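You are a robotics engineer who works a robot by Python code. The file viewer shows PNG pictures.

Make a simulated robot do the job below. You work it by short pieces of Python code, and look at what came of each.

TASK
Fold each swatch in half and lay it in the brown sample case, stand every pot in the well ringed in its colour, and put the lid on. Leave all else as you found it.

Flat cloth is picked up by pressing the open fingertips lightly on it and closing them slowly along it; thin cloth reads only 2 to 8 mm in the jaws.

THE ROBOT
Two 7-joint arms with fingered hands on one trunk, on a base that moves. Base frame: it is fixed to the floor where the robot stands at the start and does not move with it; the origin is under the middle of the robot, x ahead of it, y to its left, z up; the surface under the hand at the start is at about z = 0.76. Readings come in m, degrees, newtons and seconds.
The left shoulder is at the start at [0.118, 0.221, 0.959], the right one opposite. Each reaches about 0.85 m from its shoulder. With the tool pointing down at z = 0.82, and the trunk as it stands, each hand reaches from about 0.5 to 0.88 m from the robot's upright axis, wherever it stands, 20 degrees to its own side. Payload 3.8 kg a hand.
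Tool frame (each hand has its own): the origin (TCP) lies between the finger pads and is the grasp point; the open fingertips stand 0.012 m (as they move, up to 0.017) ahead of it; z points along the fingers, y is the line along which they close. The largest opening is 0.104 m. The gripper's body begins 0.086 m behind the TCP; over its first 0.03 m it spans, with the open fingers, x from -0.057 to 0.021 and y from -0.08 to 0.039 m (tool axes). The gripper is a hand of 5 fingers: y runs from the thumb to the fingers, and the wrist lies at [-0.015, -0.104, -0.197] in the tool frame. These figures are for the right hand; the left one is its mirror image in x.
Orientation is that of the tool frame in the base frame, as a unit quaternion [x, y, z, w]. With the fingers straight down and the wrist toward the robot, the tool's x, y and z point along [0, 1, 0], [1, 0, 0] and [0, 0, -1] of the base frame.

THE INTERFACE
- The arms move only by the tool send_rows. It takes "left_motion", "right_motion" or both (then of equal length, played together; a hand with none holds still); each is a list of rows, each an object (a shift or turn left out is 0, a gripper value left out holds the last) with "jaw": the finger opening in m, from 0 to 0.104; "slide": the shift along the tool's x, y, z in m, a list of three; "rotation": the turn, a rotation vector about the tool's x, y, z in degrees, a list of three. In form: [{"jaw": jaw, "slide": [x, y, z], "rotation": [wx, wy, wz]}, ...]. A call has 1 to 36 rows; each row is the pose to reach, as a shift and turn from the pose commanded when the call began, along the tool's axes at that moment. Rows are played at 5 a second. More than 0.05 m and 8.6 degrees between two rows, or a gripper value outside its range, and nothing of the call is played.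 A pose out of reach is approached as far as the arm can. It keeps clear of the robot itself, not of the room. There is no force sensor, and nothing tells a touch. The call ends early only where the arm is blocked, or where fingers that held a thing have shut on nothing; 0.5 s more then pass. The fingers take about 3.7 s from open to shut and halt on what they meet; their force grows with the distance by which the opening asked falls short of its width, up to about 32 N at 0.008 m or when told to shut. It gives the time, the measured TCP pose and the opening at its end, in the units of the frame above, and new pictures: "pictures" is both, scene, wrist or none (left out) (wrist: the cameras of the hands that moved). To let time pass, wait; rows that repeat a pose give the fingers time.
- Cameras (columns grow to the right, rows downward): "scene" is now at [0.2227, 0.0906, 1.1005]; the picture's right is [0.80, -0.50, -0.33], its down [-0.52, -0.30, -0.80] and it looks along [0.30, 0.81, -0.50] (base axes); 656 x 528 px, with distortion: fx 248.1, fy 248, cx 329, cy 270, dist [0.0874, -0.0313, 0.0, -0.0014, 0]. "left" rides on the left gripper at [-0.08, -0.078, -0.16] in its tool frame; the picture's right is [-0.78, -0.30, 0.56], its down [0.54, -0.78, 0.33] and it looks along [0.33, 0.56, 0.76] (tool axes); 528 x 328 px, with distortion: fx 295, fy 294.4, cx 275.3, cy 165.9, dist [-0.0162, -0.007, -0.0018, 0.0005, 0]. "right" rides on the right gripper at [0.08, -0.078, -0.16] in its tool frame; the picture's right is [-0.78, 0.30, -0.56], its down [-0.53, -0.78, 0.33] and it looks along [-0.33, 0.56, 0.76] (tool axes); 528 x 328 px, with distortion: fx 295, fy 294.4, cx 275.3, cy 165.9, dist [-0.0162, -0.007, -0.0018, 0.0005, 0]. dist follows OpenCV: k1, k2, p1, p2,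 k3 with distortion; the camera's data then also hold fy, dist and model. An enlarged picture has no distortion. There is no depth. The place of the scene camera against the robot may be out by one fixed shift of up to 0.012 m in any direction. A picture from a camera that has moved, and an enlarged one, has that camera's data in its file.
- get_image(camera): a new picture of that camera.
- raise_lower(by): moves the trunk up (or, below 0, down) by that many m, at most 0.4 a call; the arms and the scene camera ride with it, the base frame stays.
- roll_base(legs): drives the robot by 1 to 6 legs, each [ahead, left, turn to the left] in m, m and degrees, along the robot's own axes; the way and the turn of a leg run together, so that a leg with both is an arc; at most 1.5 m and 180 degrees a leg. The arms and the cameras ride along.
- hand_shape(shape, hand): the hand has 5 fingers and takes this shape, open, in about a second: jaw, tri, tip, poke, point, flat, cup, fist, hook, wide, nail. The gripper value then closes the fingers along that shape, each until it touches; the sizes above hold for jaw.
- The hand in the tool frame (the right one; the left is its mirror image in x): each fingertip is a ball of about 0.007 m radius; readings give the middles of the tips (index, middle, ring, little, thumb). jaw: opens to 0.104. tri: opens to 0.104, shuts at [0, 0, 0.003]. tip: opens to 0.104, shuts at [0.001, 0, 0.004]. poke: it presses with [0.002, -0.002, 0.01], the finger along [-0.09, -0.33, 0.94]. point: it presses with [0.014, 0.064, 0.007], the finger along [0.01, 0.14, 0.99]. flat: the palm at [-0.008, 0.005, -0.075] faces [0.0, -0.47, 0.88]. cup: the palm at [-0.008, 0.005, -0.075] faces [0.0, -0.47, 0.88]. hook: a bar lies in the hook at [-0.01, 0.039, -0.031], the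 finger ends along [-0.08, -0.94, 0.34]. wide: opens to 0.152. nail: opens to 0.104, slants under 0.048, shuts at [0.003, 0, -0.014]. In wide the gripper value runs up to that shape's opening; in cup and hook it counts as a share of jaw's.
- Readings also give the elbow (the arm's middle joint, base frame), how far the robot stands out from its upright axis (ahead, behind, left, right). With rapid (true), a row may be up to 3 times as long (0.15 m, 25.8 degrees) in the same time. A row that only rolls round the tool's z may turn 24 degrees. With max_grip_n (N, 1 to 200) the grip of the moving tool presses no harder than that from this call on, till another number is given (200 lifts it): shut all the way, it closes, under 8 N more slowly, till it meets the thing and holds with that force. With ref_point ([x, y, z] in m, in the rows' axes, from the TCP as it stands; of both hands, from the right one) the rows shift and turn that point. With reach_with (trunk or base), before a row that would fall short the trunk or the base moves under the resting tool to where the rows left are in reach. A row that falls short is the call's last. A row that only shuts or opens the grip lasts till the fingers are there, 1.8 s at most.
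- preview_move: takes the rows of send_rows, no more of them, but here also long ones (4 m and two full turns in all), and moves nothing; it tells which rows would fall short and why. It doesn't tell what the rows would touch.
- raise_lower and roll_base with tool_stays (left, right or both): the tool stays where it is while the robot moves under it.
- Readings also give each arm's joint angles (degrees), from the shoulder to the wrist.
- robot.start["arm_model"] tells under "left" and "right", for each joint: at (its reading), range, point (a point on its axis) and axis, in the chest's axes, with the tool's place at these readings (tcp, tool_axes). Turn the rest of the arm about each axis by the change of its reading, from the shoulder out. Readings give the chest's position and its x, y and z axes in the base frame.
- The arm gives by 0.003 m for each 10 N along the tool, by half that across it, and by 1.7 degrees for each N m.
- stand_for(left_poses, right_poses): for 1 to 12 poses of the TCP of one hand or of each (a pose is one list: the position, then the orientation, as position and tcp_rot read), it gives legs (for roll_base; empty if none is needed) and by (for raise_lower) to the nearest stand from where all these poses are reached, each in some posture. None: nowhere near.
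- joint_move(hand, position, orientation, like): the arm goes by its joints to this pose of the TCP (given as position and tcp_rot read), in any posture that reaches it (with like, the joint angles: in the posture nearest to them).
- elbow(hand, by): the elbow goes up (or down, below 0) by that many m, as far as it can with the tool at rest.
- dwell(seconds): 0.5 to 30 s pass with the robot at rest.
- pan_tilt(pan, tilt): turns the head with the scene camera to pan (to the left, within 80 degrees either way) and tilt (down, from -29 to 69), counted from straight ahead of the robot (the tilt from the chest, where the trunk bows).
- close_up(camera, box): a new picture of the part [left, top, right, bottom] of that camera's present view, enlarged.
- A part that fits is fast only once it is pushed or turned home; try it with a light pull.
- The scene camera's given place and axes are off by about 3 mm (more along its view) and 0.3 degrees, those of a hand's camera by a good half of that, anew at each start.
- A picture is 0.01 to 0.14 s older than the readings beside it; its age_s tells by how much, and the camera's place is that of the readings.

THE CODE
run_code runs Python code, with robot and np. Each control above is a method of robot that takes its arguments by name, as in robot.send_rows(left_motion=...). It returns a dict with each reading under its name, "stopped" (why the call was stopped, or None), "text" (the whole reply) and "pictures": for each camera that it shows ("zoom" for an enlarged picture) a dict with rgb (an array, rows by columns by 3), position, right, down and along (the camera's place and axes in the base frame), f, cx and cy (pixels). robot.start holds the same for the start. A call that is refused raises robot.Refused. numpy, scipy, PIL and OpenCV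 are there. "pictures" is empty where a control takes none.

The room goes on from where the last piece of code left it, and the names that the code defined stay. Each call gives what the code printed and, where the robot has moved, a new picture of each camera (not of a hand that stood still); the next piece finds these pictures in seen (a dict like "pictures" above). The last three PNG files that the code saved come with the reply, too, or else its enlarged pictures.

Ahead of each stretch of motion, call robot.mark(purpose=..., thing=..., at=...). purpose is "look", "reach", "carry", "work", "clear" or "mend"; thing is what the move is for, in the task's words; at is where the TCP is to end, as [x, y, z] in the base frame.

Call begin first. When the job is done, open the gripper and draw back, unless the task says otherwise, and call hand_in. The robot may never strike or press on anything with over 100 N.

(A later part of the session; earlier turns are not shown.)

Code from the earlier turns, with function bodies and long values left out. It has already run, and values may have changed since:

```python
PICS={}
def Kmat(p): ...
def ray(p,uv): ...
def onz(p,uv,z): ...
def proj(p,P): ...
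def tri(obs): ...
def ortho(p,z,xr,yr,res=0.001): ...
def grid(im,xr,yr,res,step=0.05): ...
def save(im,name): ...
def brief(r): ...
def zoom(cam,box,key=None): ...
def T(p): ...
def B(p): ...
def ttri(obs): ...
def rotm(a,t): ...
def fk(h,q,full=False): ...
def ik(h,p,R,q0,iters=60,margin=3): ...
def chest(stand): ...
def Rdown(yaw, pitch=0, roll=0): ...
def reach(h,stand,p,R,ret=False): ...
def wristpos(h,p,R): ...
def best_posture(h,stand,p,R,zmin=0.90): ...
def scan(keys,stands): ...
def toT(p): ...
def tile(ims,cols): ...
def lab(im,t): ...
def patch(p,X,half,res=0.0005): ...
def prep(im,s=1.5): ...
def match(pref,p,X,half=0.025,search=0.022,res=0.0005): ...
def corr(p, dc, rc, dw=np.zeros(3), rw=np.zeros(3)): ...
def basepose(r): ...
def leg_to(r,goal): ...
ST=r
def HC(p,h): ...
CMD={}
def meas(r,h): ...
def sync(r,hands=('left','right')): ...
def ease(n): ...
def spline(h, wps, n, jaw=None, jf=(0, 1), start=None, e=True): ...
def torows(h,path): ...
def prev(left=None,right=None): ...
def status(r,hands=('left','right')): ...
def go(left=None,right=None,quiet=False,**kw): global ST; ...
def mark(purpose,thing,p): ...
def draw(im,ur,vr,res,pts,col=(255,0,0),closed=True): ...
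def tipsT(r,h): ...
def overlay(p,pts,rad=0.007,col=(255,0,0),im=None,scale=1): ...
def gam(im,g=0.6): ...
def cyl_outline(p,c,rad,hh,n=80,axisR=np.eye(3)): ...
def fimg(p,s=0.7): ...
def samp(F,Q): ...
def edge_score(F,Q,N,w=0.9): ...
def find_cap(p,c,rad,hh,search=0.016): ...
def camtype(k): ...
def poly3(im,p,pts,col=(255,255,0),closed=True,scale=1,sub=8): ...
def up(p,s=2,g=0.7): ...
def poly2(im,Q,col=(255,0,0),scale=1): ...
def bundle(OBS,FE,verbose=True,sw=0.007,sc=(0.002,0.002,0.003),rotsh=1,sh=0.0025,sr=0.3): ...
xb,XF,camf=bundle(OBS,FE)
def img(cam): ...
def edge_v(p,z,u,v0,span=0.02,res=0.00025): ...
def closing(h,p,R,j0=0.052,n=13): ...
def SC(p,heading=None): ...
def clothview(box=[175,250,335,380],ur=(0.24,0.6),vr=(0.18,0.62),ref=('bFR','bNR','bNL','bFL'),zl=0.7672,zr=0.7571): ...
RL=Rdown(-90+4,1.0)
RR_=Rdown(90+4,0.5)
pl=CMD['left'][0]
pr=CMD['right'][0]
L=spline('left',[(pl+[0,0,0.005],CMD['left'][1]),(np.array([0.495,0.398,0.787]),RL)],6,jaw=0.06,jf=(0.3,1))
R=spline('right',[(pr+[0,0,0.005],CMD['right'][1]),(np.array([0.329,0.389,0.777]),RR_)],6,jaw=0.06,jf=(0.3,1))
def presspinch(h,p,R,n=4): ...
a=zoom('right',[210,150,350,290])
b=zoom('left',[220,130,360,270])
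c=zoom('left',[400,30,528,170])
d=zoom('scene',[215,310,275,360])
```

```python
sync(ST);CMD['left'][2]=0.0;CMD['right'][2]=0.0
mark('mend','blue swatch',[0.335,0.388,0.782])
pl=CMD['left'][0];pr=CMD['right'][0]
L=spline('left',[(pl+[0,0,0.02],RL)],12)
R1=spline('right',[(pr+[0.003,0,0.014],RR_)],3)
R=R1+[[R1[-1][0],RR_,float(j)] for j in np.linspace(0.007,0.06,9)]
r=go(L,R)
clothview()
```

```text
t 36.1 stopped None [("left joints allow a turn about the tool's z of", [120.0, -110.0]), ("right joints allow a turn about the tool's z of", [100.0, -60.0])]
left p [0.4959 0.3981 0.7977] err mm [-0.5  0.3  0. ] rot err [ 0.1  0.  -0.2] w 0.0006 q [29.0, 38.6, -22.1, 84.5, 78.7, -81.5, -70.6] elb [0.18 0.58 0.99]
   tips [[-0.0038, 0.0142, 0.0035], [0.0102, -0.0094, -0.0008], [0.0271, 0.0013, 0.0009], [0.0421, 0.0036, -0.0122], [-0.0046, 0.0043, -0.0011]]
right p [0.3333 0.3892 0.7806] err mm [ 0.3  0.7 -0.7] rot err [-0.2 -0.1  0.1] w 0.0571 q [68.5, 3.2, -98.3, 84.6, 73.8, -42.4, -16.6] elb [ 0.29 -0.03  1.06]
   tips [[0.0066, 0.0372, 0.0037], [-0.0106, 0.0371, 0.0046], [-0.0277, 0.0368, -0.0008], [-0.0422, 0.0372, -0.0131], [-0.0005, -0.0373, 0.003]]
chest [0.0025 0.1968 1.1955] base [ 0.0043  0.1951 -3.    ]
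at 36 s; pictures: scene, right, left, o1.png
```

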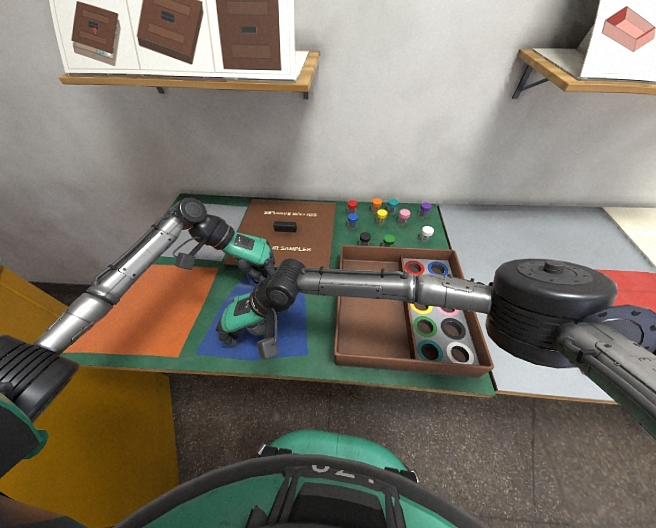

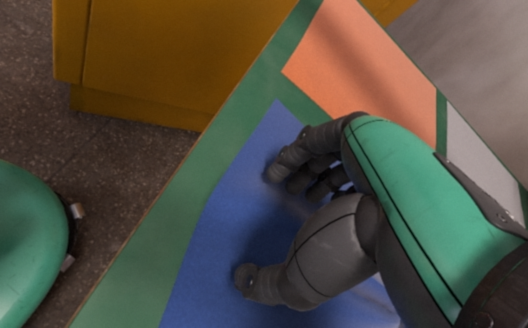

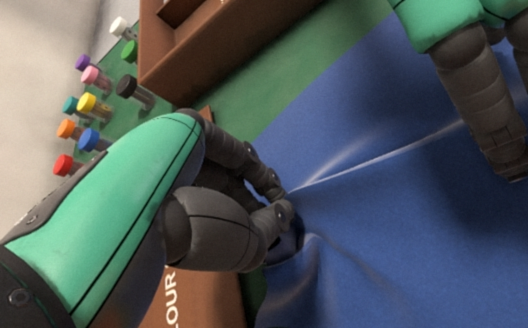

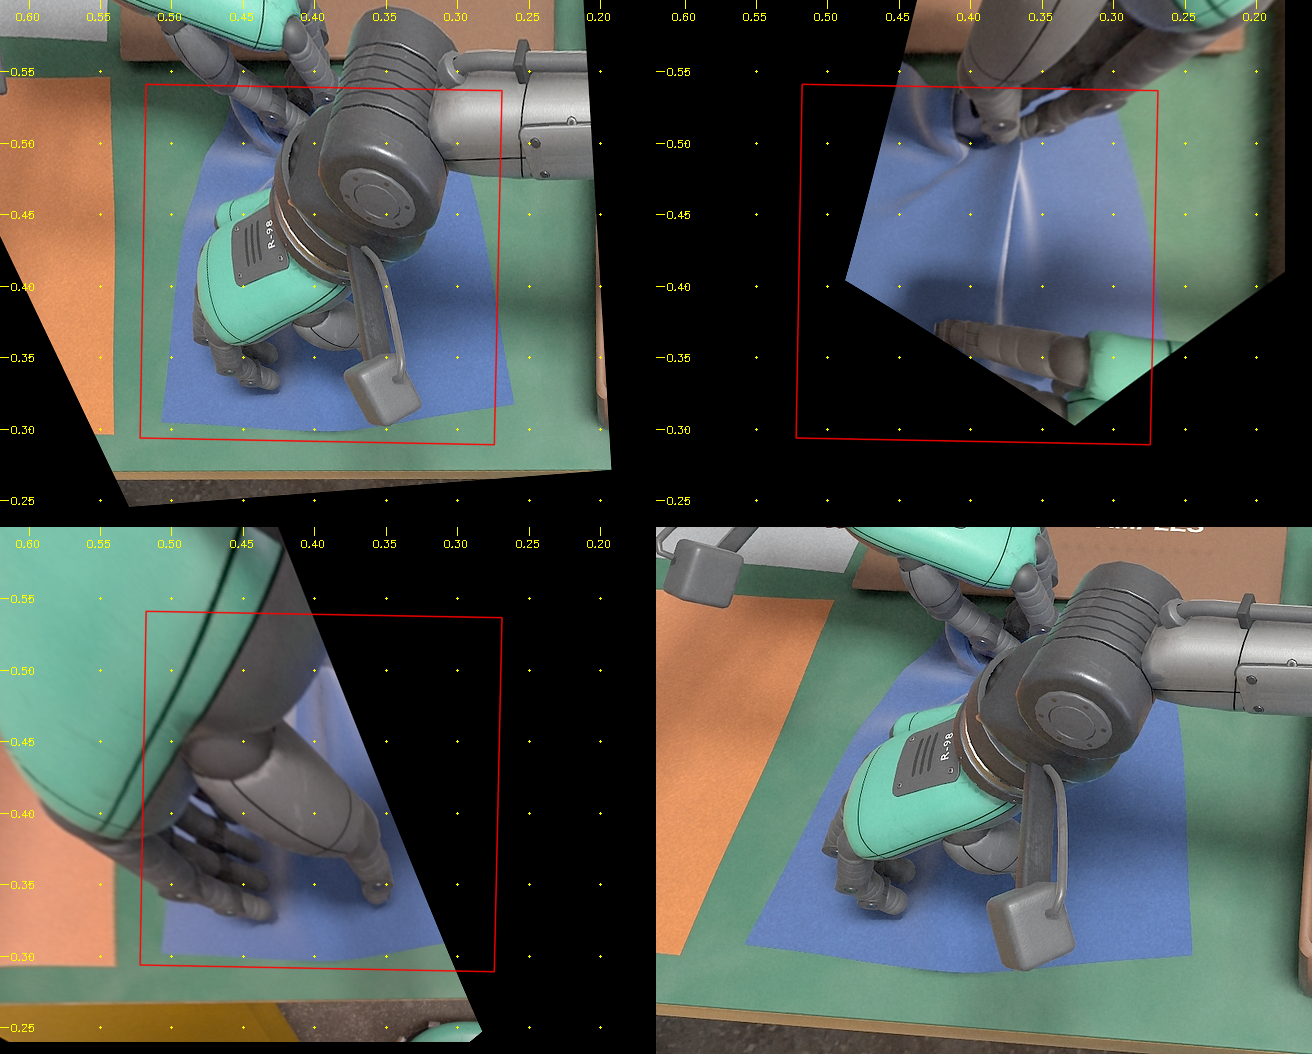

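```python
CMD['right'][0]=meas(ST,'right')[0]+[0,0,0.0002]
mark('reach','blue swatch',[0.335,0.386,0.765])
r=go(right=presspinch('right',[0.335,0.386,0.765],RR_,n=2),max_grip_n=14)
clothview()
```

```text
t 39.7 stopped None [("right joints allow a turn about the tool's z of", [100.0, -60.0])]
right p [0.334  0.3864 0.7667] err mm [-1.   0.4  1.7] rot err [-0.2 -0.2  0.2] w 0.0123 q [67.1, 3.2, -98.9, 83.0, 73.8, -41.2, -18.4] elb [ 0.29 -0.03  1.05]
   tips [[0.0062, 0.0039, 0.0022], [-0.0102, 0.0059, 0.0024], [-0.0278, 0.0055, 0.0013], [-0.0431, 0.0074, -0.0123], [0.0011, -0.0099, 0.0003]]
chest [0.0023 0.1968 1.1955] base [ 0.0044  0.1952 -2.9   ]
at 40 s; pictures: scene, right, o1.png
```

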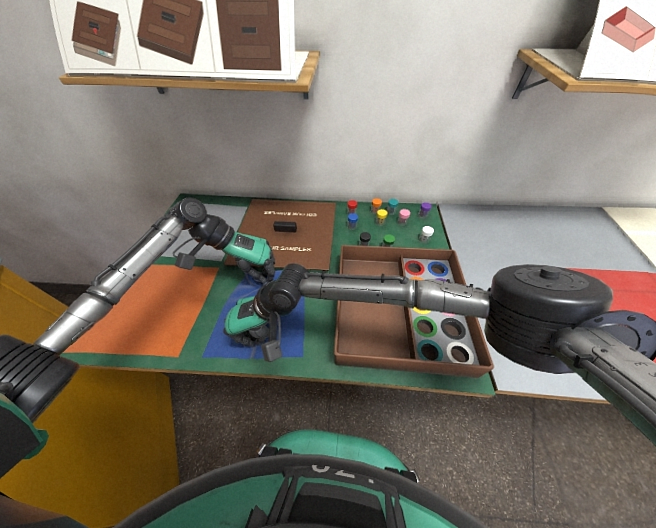

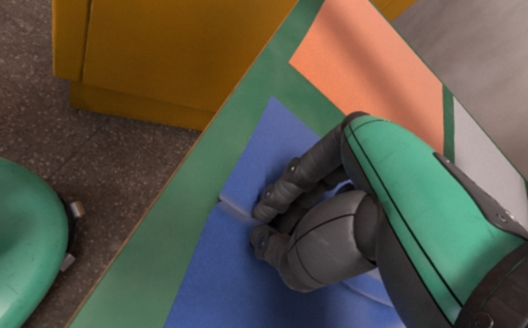

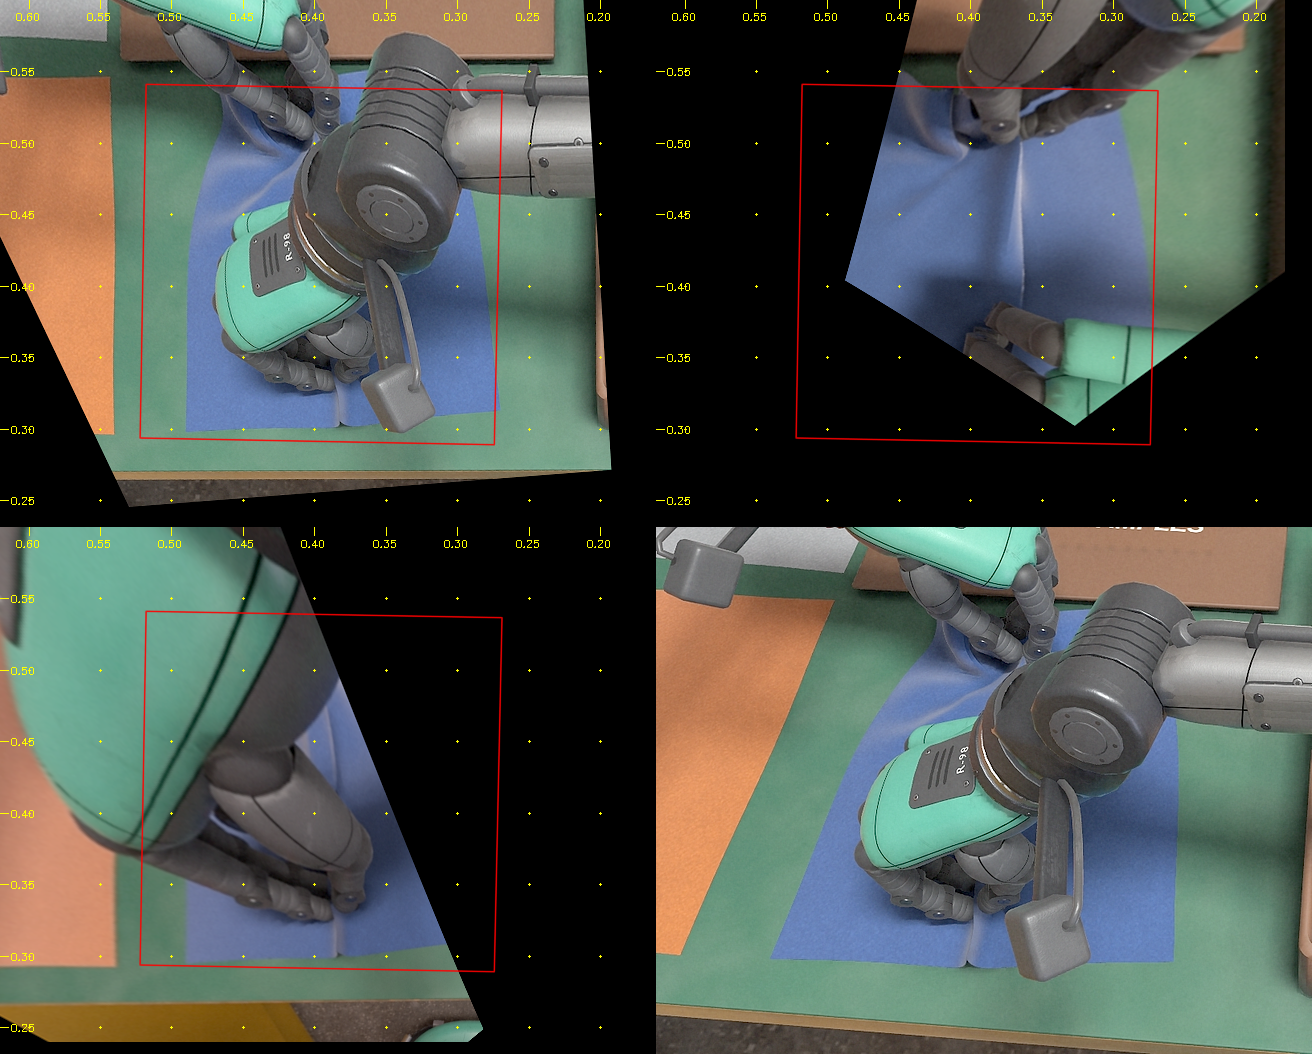

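```python
sync(ST);CMD['left'][2]=0.0;CMD['right'][2]=0.0
CMD['right'][0]=np.array([0.335,0.386,0.765])
mark('work','fold the blue swatch',[0.503,0.375,0.925])
RL=Rdown(-90);RR_=Rdown(90)
L=spline('left',[(np.array([0.496,0.397,0.815]),CMD['left'][1]),(np.array([0.503,0.375,0.925]),RL)],12)
R=spline('right',[(np.array([0.335,0.386,0.80]),CMD['right'][1]),(np.array([0.342,0.377,0.915]),RR_)],12)
r=go(L,R)
```

```text
t 43.4 stopped None [("left joints allow a turn about the tool's z of", [130.0, -110.0]), ("right joints allow a turn about the tool's z of", [120.0, -90.0])]
left p [0.5038 0.3745 0.9249] err mm [ 0.8 -0.5 -0.1] rot err [-0.3 -0.2  0.3] w 0.0006 q [40.9, 39.2, -21.8, 92.4, 82.1, -94.1, -58.8] elb [0.22 0.58 1.02]
   tips [[-0.0051, 0.0144, 0.0039], [0.0102, -0.0094, -0.0008], [0.0271, 0.0013, 0.0009], [0.0421, 0.0036, -0.0122], [-0.0046, 0.0043, -0.0011]]
right p [0.3421 0.3761 0.9159] err mm [ 0.1 -0.9  0.9] rot err [ 0.1  0.2 -0. ] w 0.0 q [80.7, 8.3, -89.4, 98.7, 77.6, -53.6, -3.6] elb [ 0.31 -0.06  1.12]
   tips [[0.0086, 0.0005, 0.0045], [-0.0099, 0.0012, 0.0048], [-0.0271, -0.0003, 0.0014], [-0.0428, 0.0023, -0.0125], [0.002, -0.0131, 0.0037]]
chest [0.0027 0.1969 1.1954] base [ 0.0043  0.1951 -3.    ]
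at 44 s; pictures: scene, right, left
```

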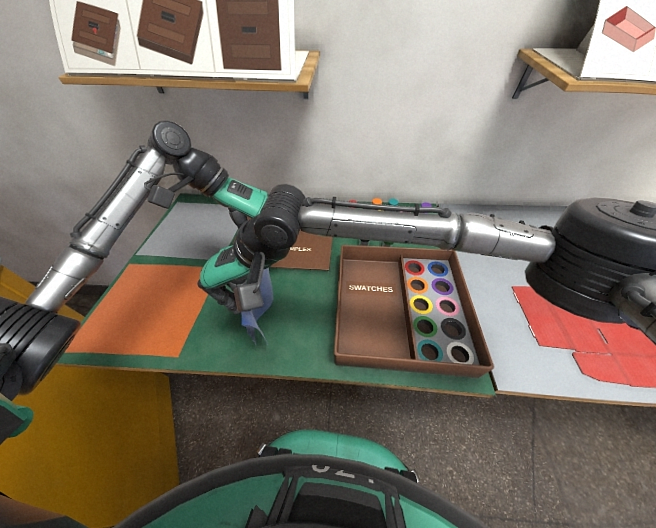

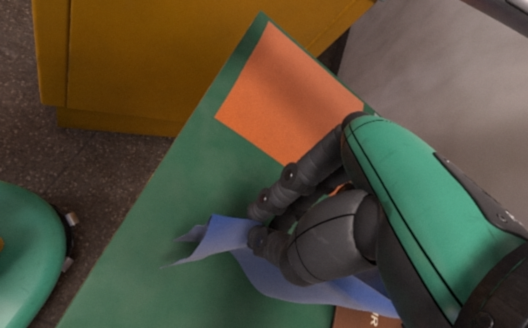

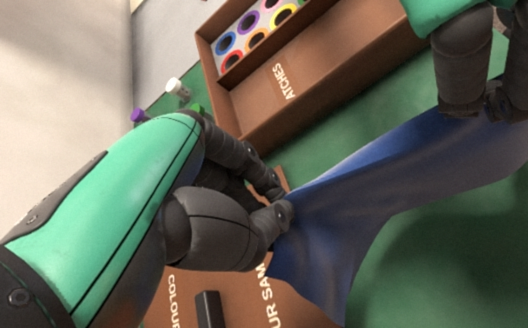

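```python
a=zoom('scene',[205,260,305,360]);b=zoom('right',[140,170,420,328]);c=zoom('left',[240,80,528,328])
pl=toT(img('left'));im=up(pl,2)
u0,u1=0.303,0.551
poly3(im,pl,[[u0,0.375,0.925],[u1,0.375,0.925],[u1,0.375,0.801],[u0,0.375,0.801]],scale=2)
save(tile([gam(x['rgb'],0.7) for x in (a,b,c)],2),'o1.png');save(im,'o2.png')
```

```text
at 44 s; pictures: o1.png, o2.png
```

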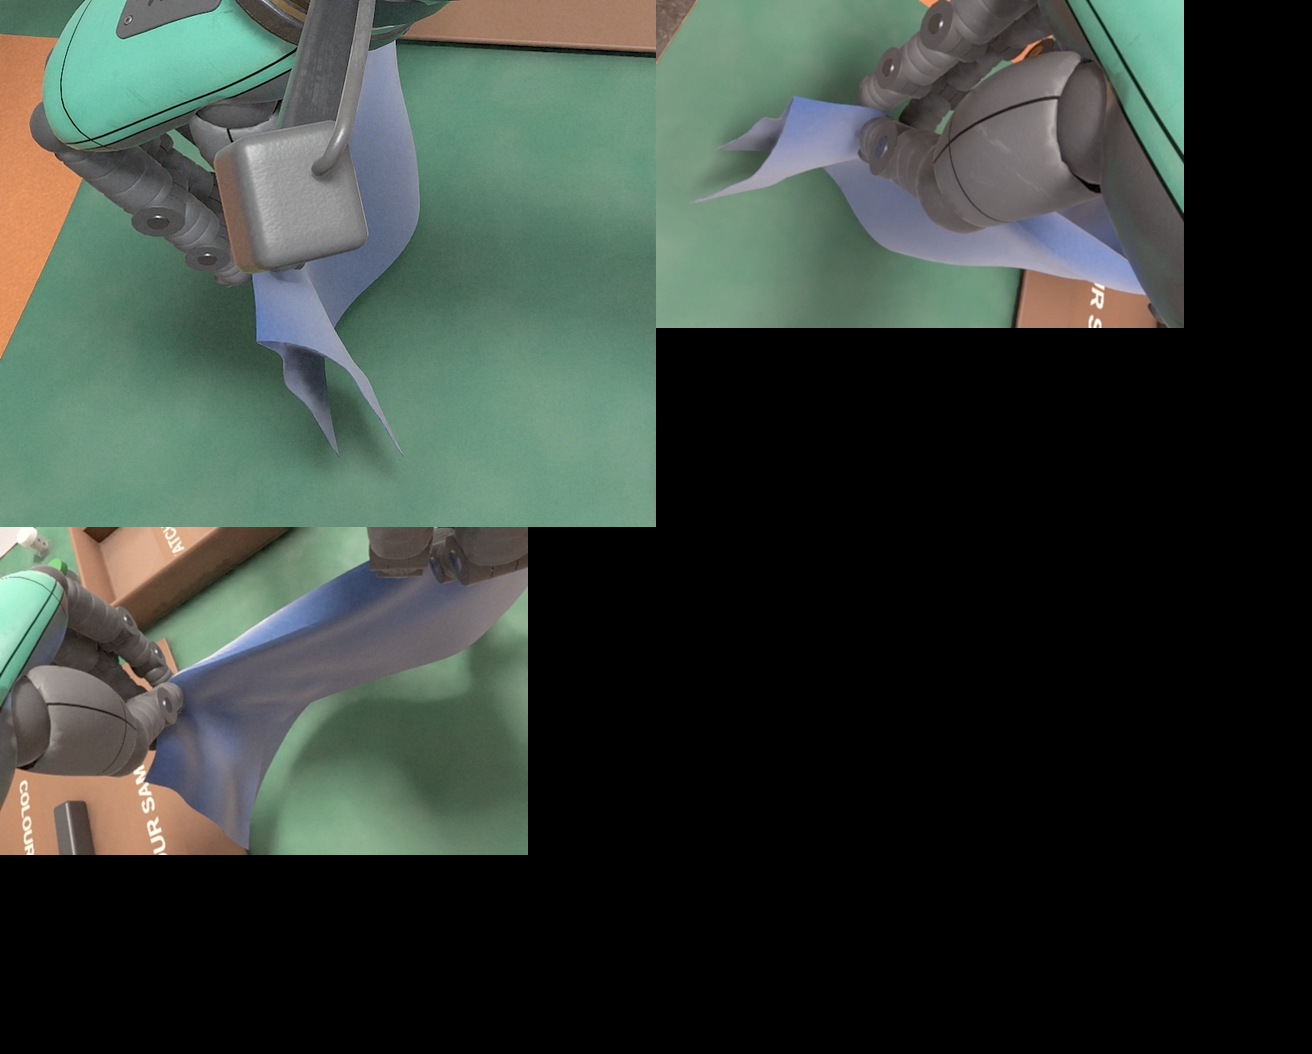

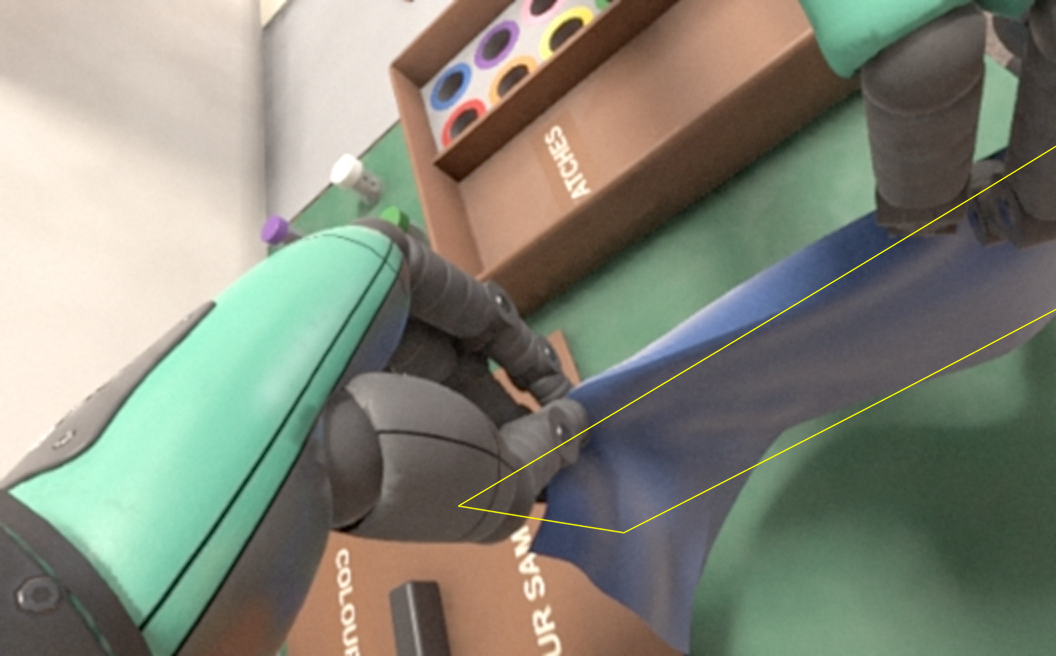

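```python
p=SC(PICS['z6case'],8.2);p3=camf('z3case')
ur=(0.28,0.63);vr=(-0.12,0.23);res=0.0005
save(tile([grid(gam(ortho(p,0.8195,ur,vr,res),0.7),ur,vr,res,0.025),grid(gam(ortho(p3,0.8195,ur,vr,res),0.7),ur,vr,res,0.025)],2),'o1.png')
print('divider far top',tri([(p,(294,69)),(p3,(389,73))]),'floor FL',tri([(p,(88,90)),(p3,(205,80))]))
LAY=[(0.28,0.91),(0.20,0.895),(0.15,0.865),(0.11,0.832),(0.085,0.812),(0.068,0.802)]
def laypath(uR,gap,n,dzl=0.009,dz=0.0,dv=0.0,LAY=LAY):
    u0=CMD['right'][0][0];wl=[];wr=[]
    for i,(v,z) in enumerate(LAY):
        u=uR if i>0 else u0+(uR-u0)*0.7
        wl.append((np.array([u+gap,v-0.003+dv,z+dzl+dz]),RL));wr.append((np.array([u,v+dv,z+dz]),RR_))
    return spline('left',wl,n),spline('right',wr,n)
L,R=laypath(0.357,0.161,22)
prev(L,R)
```

```text
divider far top (array([0.5967, 0.0356, 0.8003]), [0.0001, 0.0001]) floor FL (array([0.593 , 0.1937, 0.7684]), [0.0007, 0.0007])
every row is in reach
left fingertips at the last pose, as now bent (base frame): [[0.495, 0.151, 0.808], [0.505, 0.177, 0.813], [0.523, 0.17, 0.811], [0.539, 0.171, 0.825], [0.493, 0.161, 0.813]]
right fingertips at the last pose, as now bent (base frame): [[0.326, 0.135, 0.798], [0.344, 0.139, 0.797], [0.362, 0.141, 0.801], [0.377, 0.146, 0.814], [0.335, 0.123, 0.799]]
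at 44 s; pictures: scene, o1.png
```

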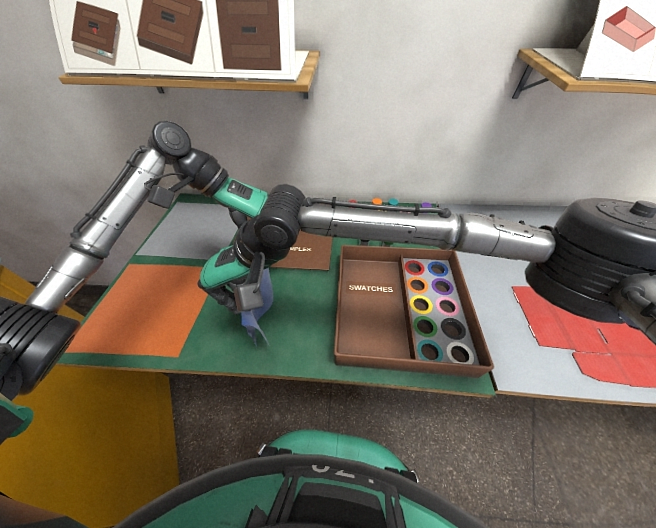

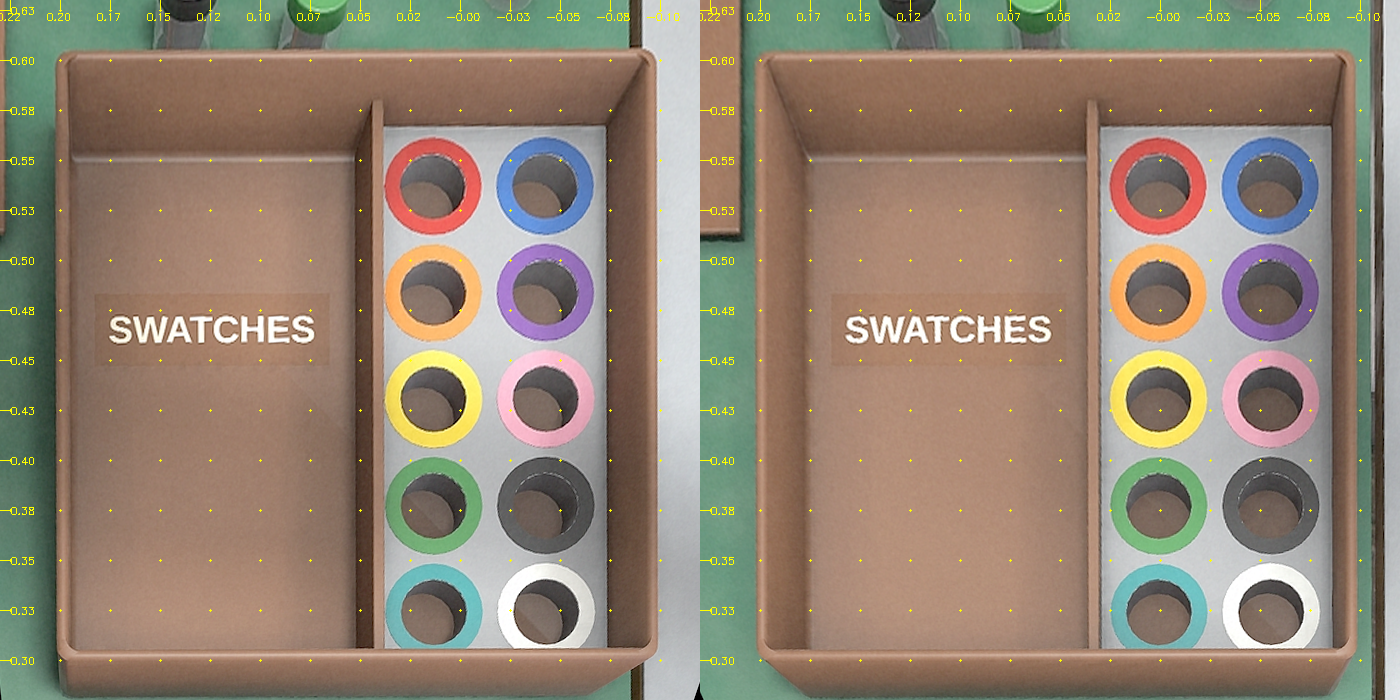

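```python
mark('carry','blue swatch',L[-1][0])
r=go(L,R)
z=SC(zoom('scene',[325,235,500,385]))
```

```text
t 48.9 stopped None [("left joints allow a turn about the tool's z of", [30.0, -110.0]), ("right joints allow a turn about the tool's z of", [140.0, -160.0])]
left p [0.5198 0.0643 0.8116] err mm [ 1.8 -0.7  0.6] rot err [-0.3 -0.2  0.4] w 0.0006 q [51.7, -0.6, -45.8, 59.3, 59.3, -70.1, -51.7] elb [0.28 0.38 1.01]
   tips [[-0.0051, 0.0144, 0.0039], [0.0102, -0.0094, -0.0008], [0.0271, 0.0013, 0.0009], [0.0421, 0.0036, -0.0122], [-0.0046, 0.0043, -0.0011]]
right p [0.3547 0.067  0.8021] err mm [-2.3 -1.   0.1] rot err [ 0.3  0.3 -0.5] w 0.0 q [65.0, 59.9, -89.1, 113.1, 95.3, -45.7, -51.7] elb [ 0.16 -0.27  1.11]
   tips [[0.0086, 0.0005, 0.0045], [-0.0099, 0.0012, 0.0048], [-0.0271, -0.0003, 0.0014], [-0.0428, 0.0023, -0.0125], [0.002, -0.0131, 0.0037]]
chest [0.0021 0.1961 1.1961] base [ 0.0043  0.1951 -2.9   ]
at 49 s; pictures: scene, right, left, 092_zoom.png
```

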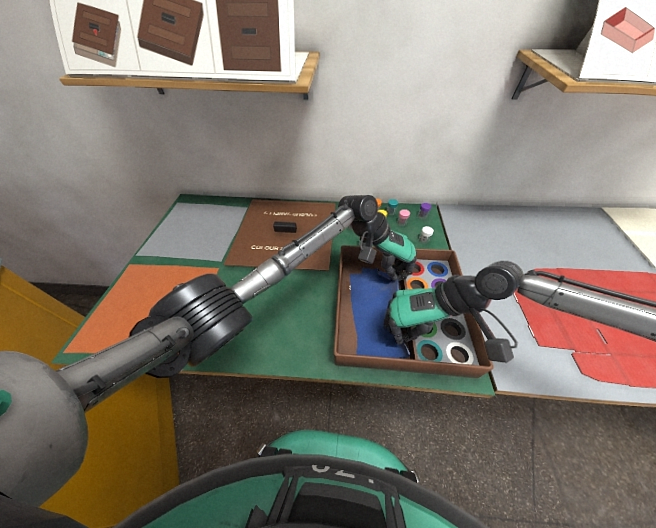

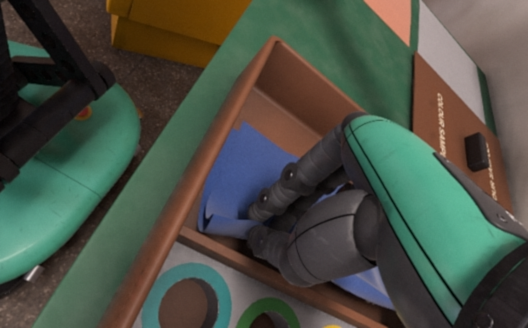

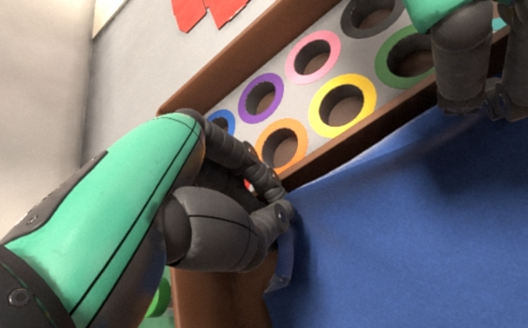

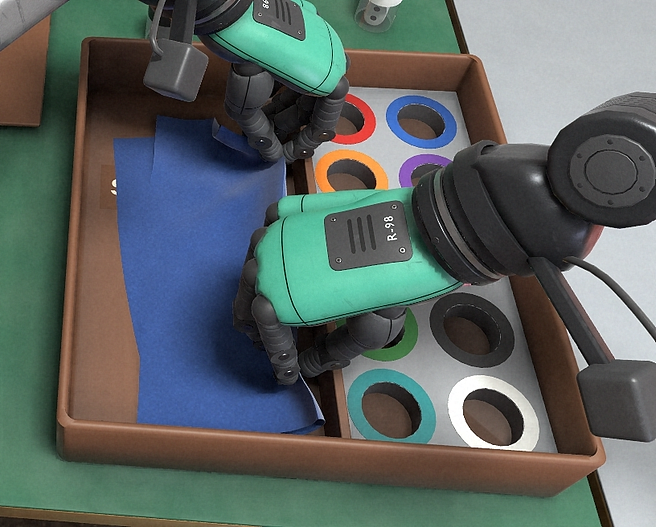

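```python
mark('clear','blue swatch',[0.52,0.06,0.90])
pl=CMD['left'][0].copy();pr=CMD['right'][0].copy()
L=[[pl,RL,0.012],[pl,RL,0.022]];R=[[pr,RR_,0.012],[pr,RR_,0.022]]
L+=spline('left',[(pl+[0,-0.012,0.015],RL),(pl+[0,-0.005,0.09],RL)],7,start=L[-1],jaw=0.04)
R+=spline('right',[(pr+[0,-0.012,0.015],RR_),(pr+[0,-0.04,0.09],RR_)],7,start=R[-1],jaw=0.04)
r=go(L,R)
def caseview(z=0.771,box=[325,235,500,385]):
    p=SC(zoom('scene',box));ur=(0.28,0.63);vr=(-0.02,0.23);res=0.0005
    save(tile([grid(gam(ortho(p,z,ur,vr,res),0.7),ur,vr,res,0.02),gam(p['rgb'],0.7)],2),'o1.png');return p
p=caseview()
```

```text
t 52.3 stopped None [("left joints allow a turn about the tool's z of", [40.0, -120.0]), ("right joints allow a turn about the tool's z of", [70.0, -160.0])]
left p [0.5203 0.0596 0.9016] err mm [ 2.3 -0.4  0.6] rot err [-0.3 -0.3  0.4] w 0.0379 q [57.1, -0.1, -43.7, 67.7, 59.7, -79.3, -43.1] elb [0.29 0.38 1.03]
   tips [[-0.0058, 0.0266, 0.0044], [0.0107, 0.0273, 0.0042], [0.0275, 0.0281, 0.001], [0.042, 0.029, -0.0125], [0.0, -0.0273, 0.0029]]
right p [0.3547 0.0268 0.8919] err mm [-2.3 -1.2 -0.1] rot err [ 0.2  0.4 -0.5] w 0.0388 q [72.6, 70.4, -83.2, 120.7, 105.3, -55.7, -53.0] elb [ 0.13 -0.3   1.15]
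   tips [[0.0064, 0.027, 0.0039], [-0.0112, 0.0271, 0.0038], [-0.0284, 0.0271, 0.0002], [-0.0427, 0.0299, -0.0112], [-0.001, -0.0282, 0.0032]]
chest [0.0024 0.1965 1.1954] base [ 0.0043  0.1951 -3.    ]
at 52 s; pictures: scene, right, left, o1.png
```

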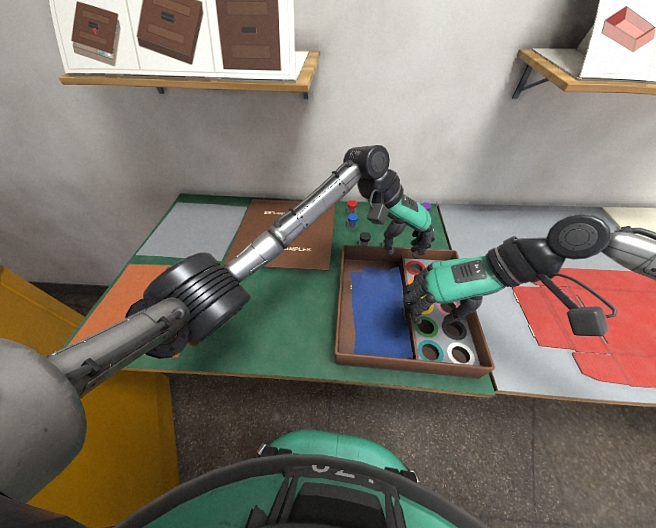

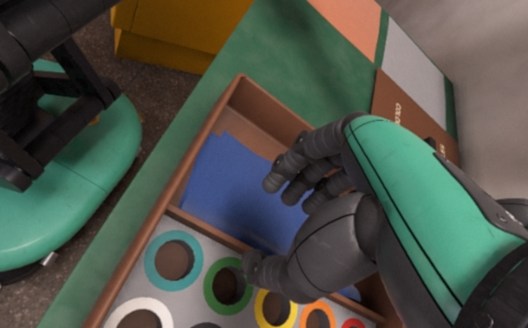

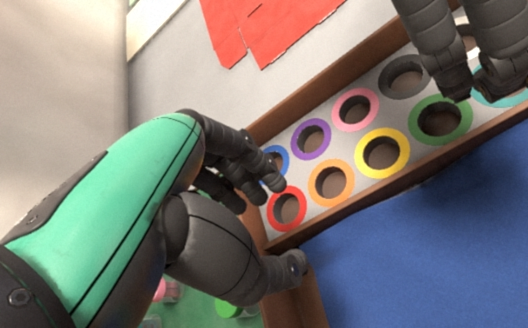

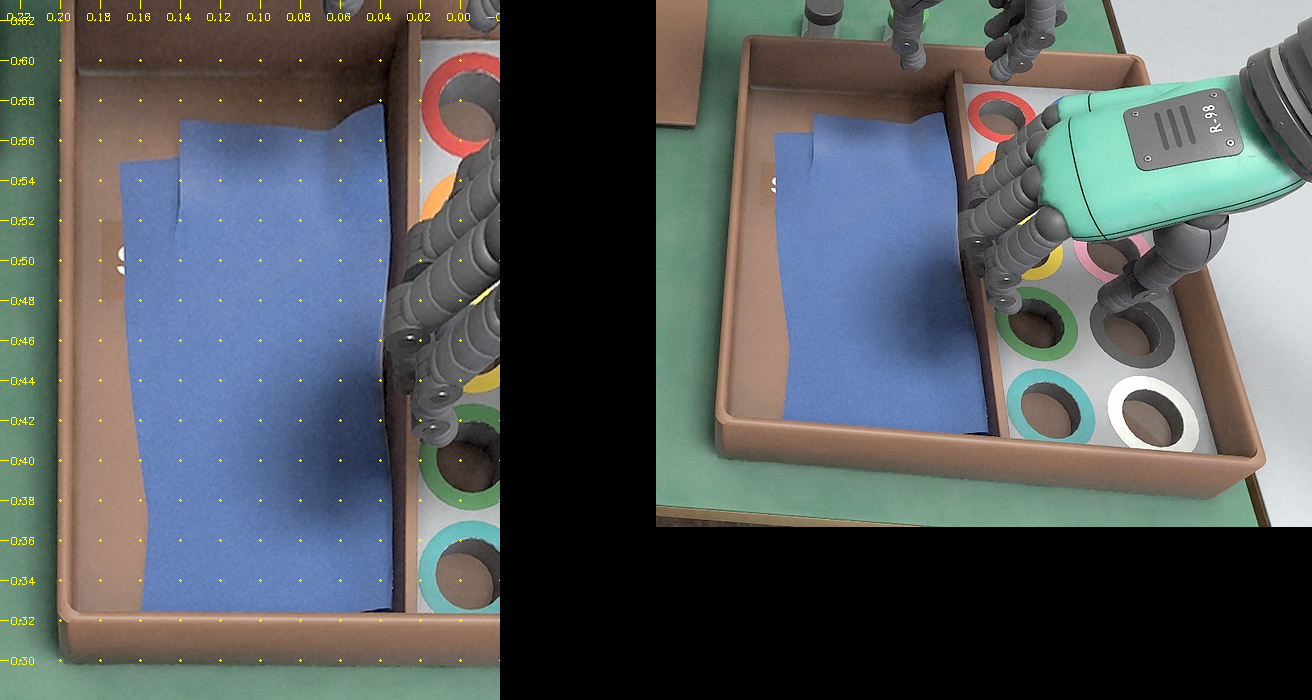

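```python
a=zoom('right',[150,100,330,260]);pa=toT(a)
b=zoom('left',[270,130,528,328]);pb=toT(b)
ur=(0.28,0.63);vr=(-0.02,0.23);res=0.0005
save(tile([grid(gam(ortho(pa,0.768,ur,vr,res),0.6),ur,vr,res,0.02),grid(gam(ortho(toT(img('left')),0.779,ur,vr,res),0.6),ur,vr,res,0.02),gam(a['rgb'],0.6)],3),'o1.png')
```

```text
at 52 s; pictures: o1.png
```

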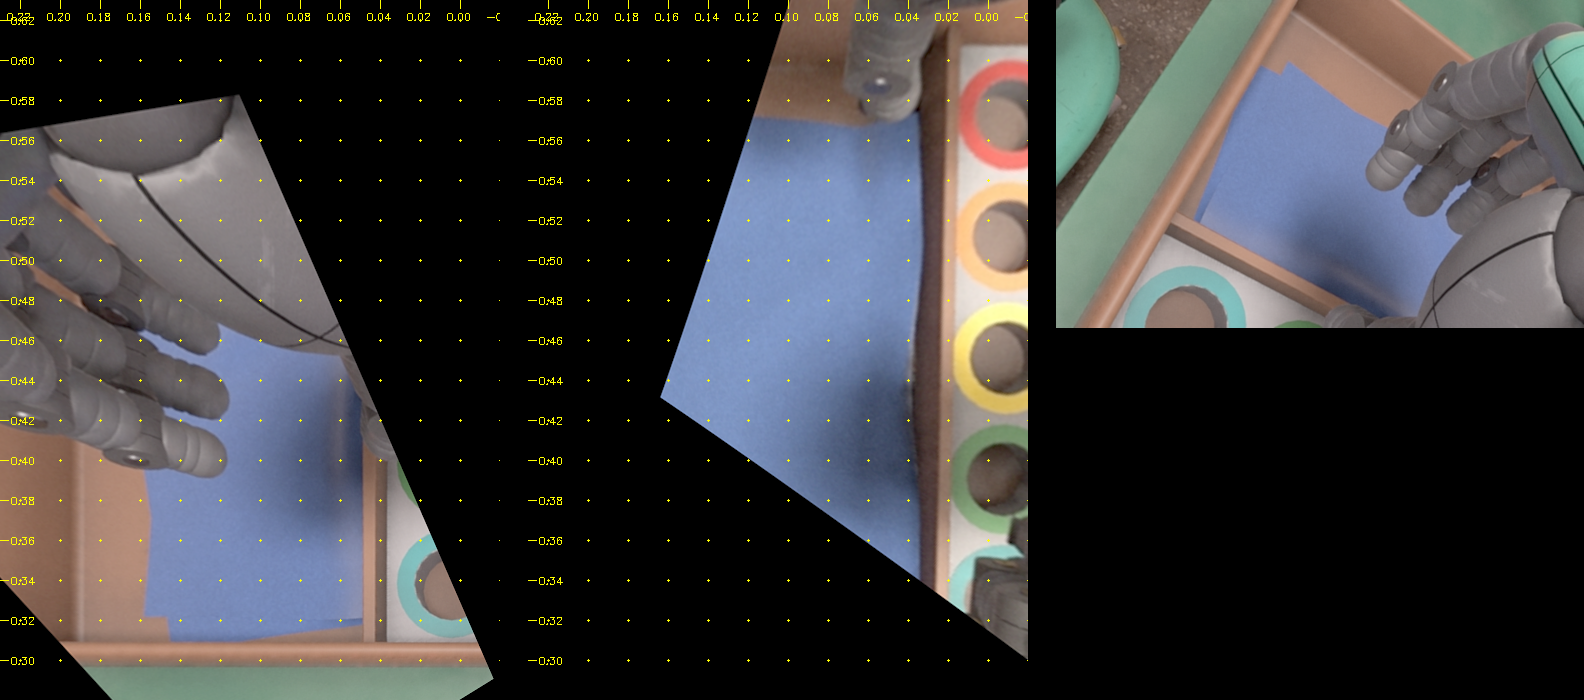

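```python
sync(ST,['left']);CMD['left'][2]=0.04
pp=np.array([0.528,0.093,0.7865])
mark('work','even up the blue swatch',pp)
RLa=Rdown(-94,1.0)
L=spline('left',[(pp+[0,-0.003,0.03],RLa),(pp,RLa)],9)
r=go(L)
p=caseview()
```

```text
t 54.5 stopped None [("left joints allow a turn about the tool's z of", [20.0, -100.0])]
left p [0.5269 0.0932 0.7871] err mm [-1.1  0.2  0.6] rot err [ 0.2  0.1 -0.2] w 0.0384 q [51.6, 0.3, -43.4, 53.9, 63.0, -71.4, -62.7] elb [0.28 0.38 1.  ]
   tips [[-0.0058, 0.0266, 0.0044], [0.0107, 0.0273, 0.0042], [0.0275, 0.0281, 0.001], [0.042, 0.029, -0.0125], [0.0005, -0.0273, 0.0036]]
chest [0.0022 0.1965 1.1955] base [ 0.0043  0.1951 -3.    ]
at 55 s; pictures: scene, left, o1.png
```

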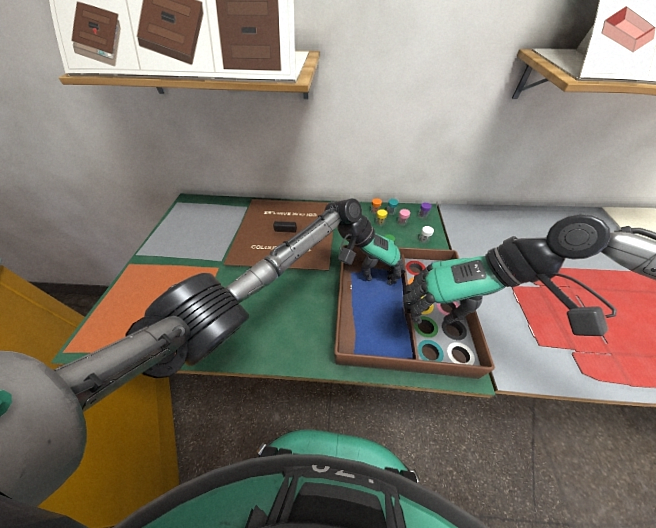

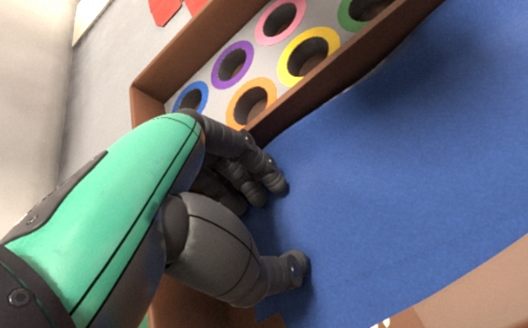

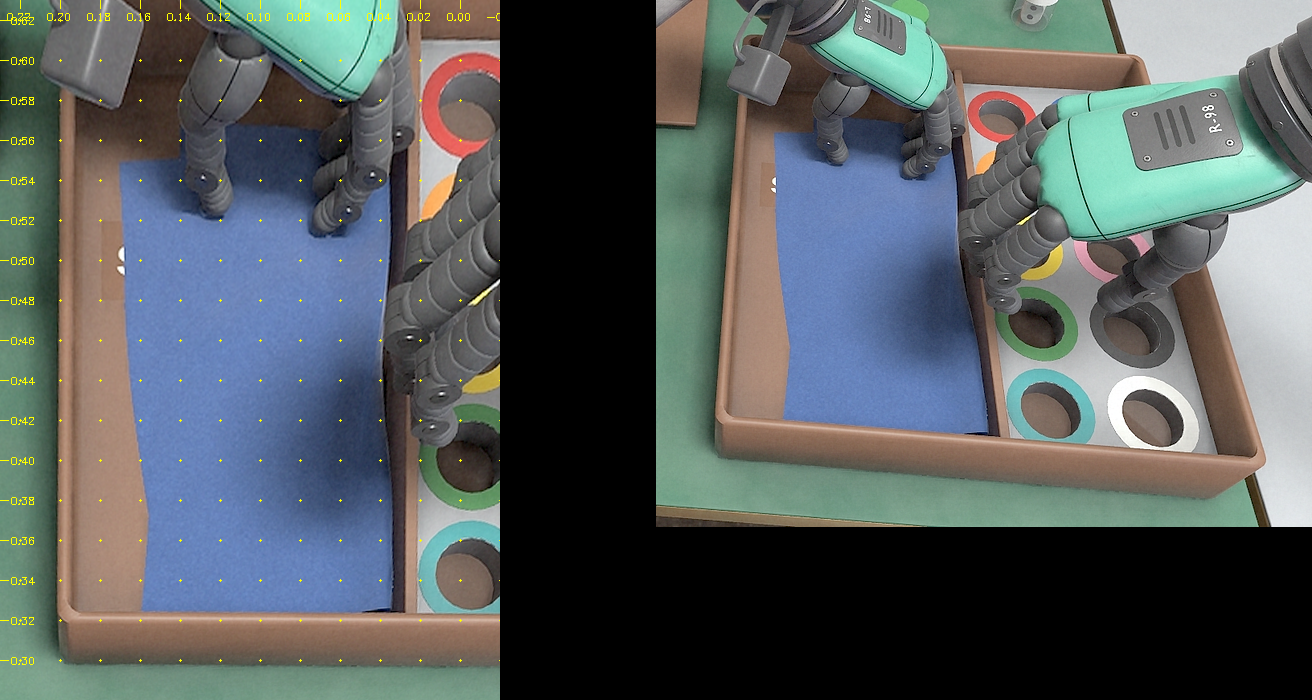

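```python
L=spline('left',[(np.array([0.515,0.117,0.7858]),Rdown(-86,1.0))],7)
r=go(L)
p=caseview()
```

```text
t 56.6 stopped None [("left joints allow a turn about the tool's z of", [40.0, -100.0])]
left p [0.514  0.1174 0.7867] err mm [-1.   0.4  0.9] rot err [ 0.2  0.  -0.2] w 0.0398 q [44.6, 7.3, -42.7, 68.6, 58.9, -69.8, -51.3] elb [0.26 0.42 0.98]
   tips [[-0.0058, 0.0266, 0.0044], [0.0107, 0.0273, 0.0042], [0.0275, 0.0281, 0.001], [0.042, 0.029, -0.0125], [0.0013, -0.0277, 0.0031]]
chest [0.0022 0.1964 1.1954] base [ 0.0043  0.1951 -3.    ]
at 57 s; pictures: scene, left, o1.png
```

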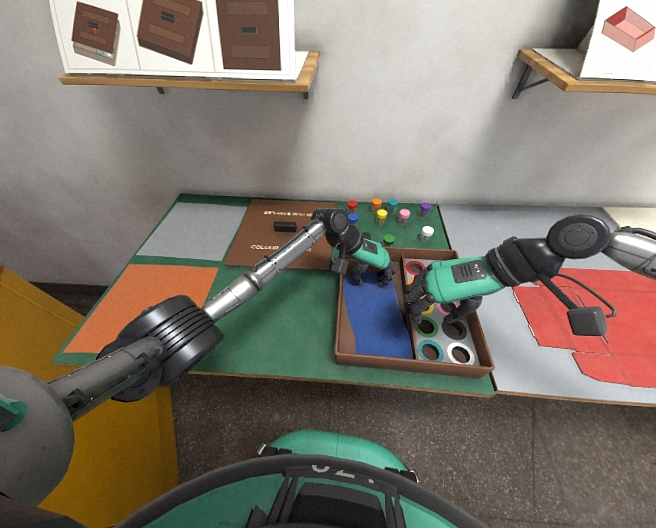

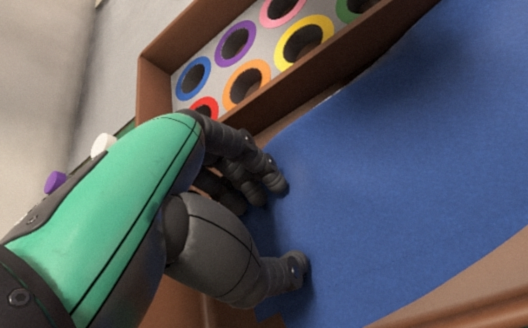

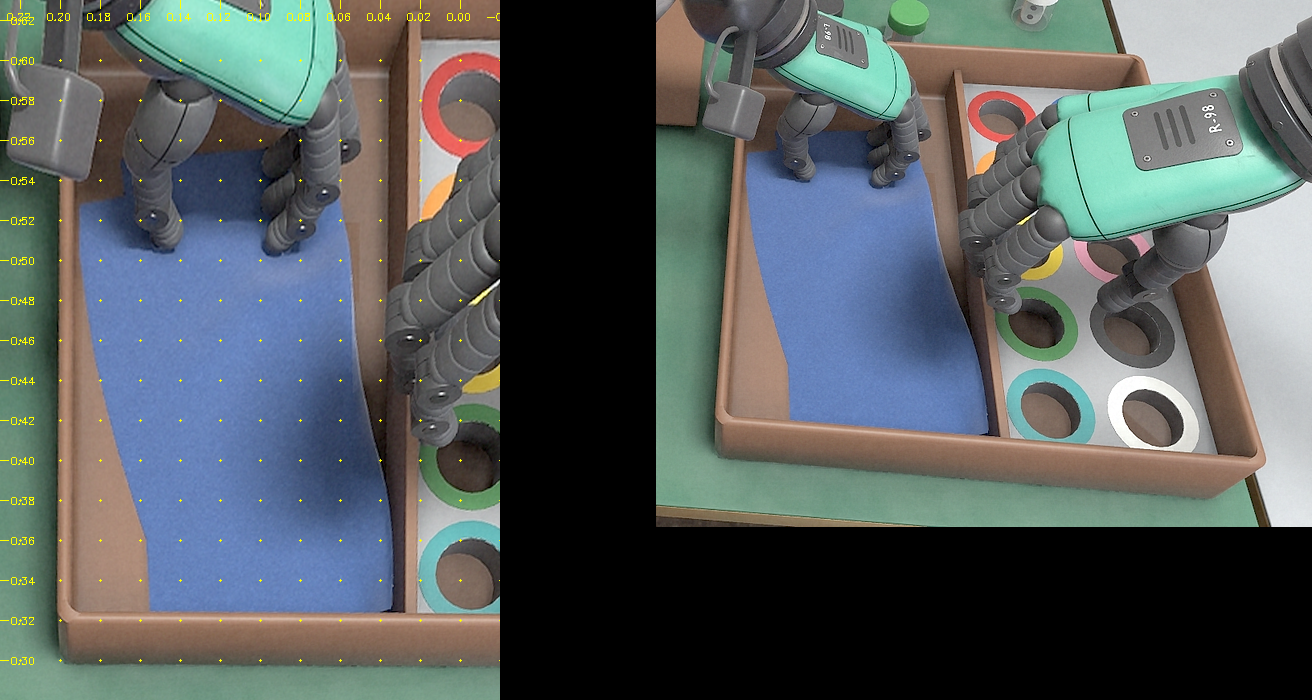

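```python
mark('mend','even up the blue swatch',[0.532,0.092,0.80])
L=spline('left',[(np.array([0.533,0.091,0.7858]),Rdown(-94,1.0))],7)
L+=spline('left',[(np.array([0.545,0.095,0.805]),Rdown(-90,5.0))],4,start=L[-1],jaw=0.05)
r=go(L)
p=caseview()
```

```text
t 59.3 stopped None [("left joints allow a turn about the tool's z of", [20.0, -120.0])]
left p [0.5445 0.0953 0.8048] err mm [-0.5  0.3 -0.2] rot err [ 0.2  0.4 -0.3] w 0.0494 q [51.8, 1.0, -40.1, 54.1, 64.7, -70.1, -61.9] elb [0.28 0.39 1.01]
   tips [[-0.0064, 0.0318, 0.0033], [0.0107, 0.032, 0.0042], [0.0284, 0.0329, 0.0017], [0.0422, 0.0342, -0.0123], [0.0007, -0.0329, 0.0028]]
chest [0.0023 0.1966 1.1954] base [ 0.0043  0.1951 -3.    ]
at 59 s; pictures: scene, left, o1.png
```

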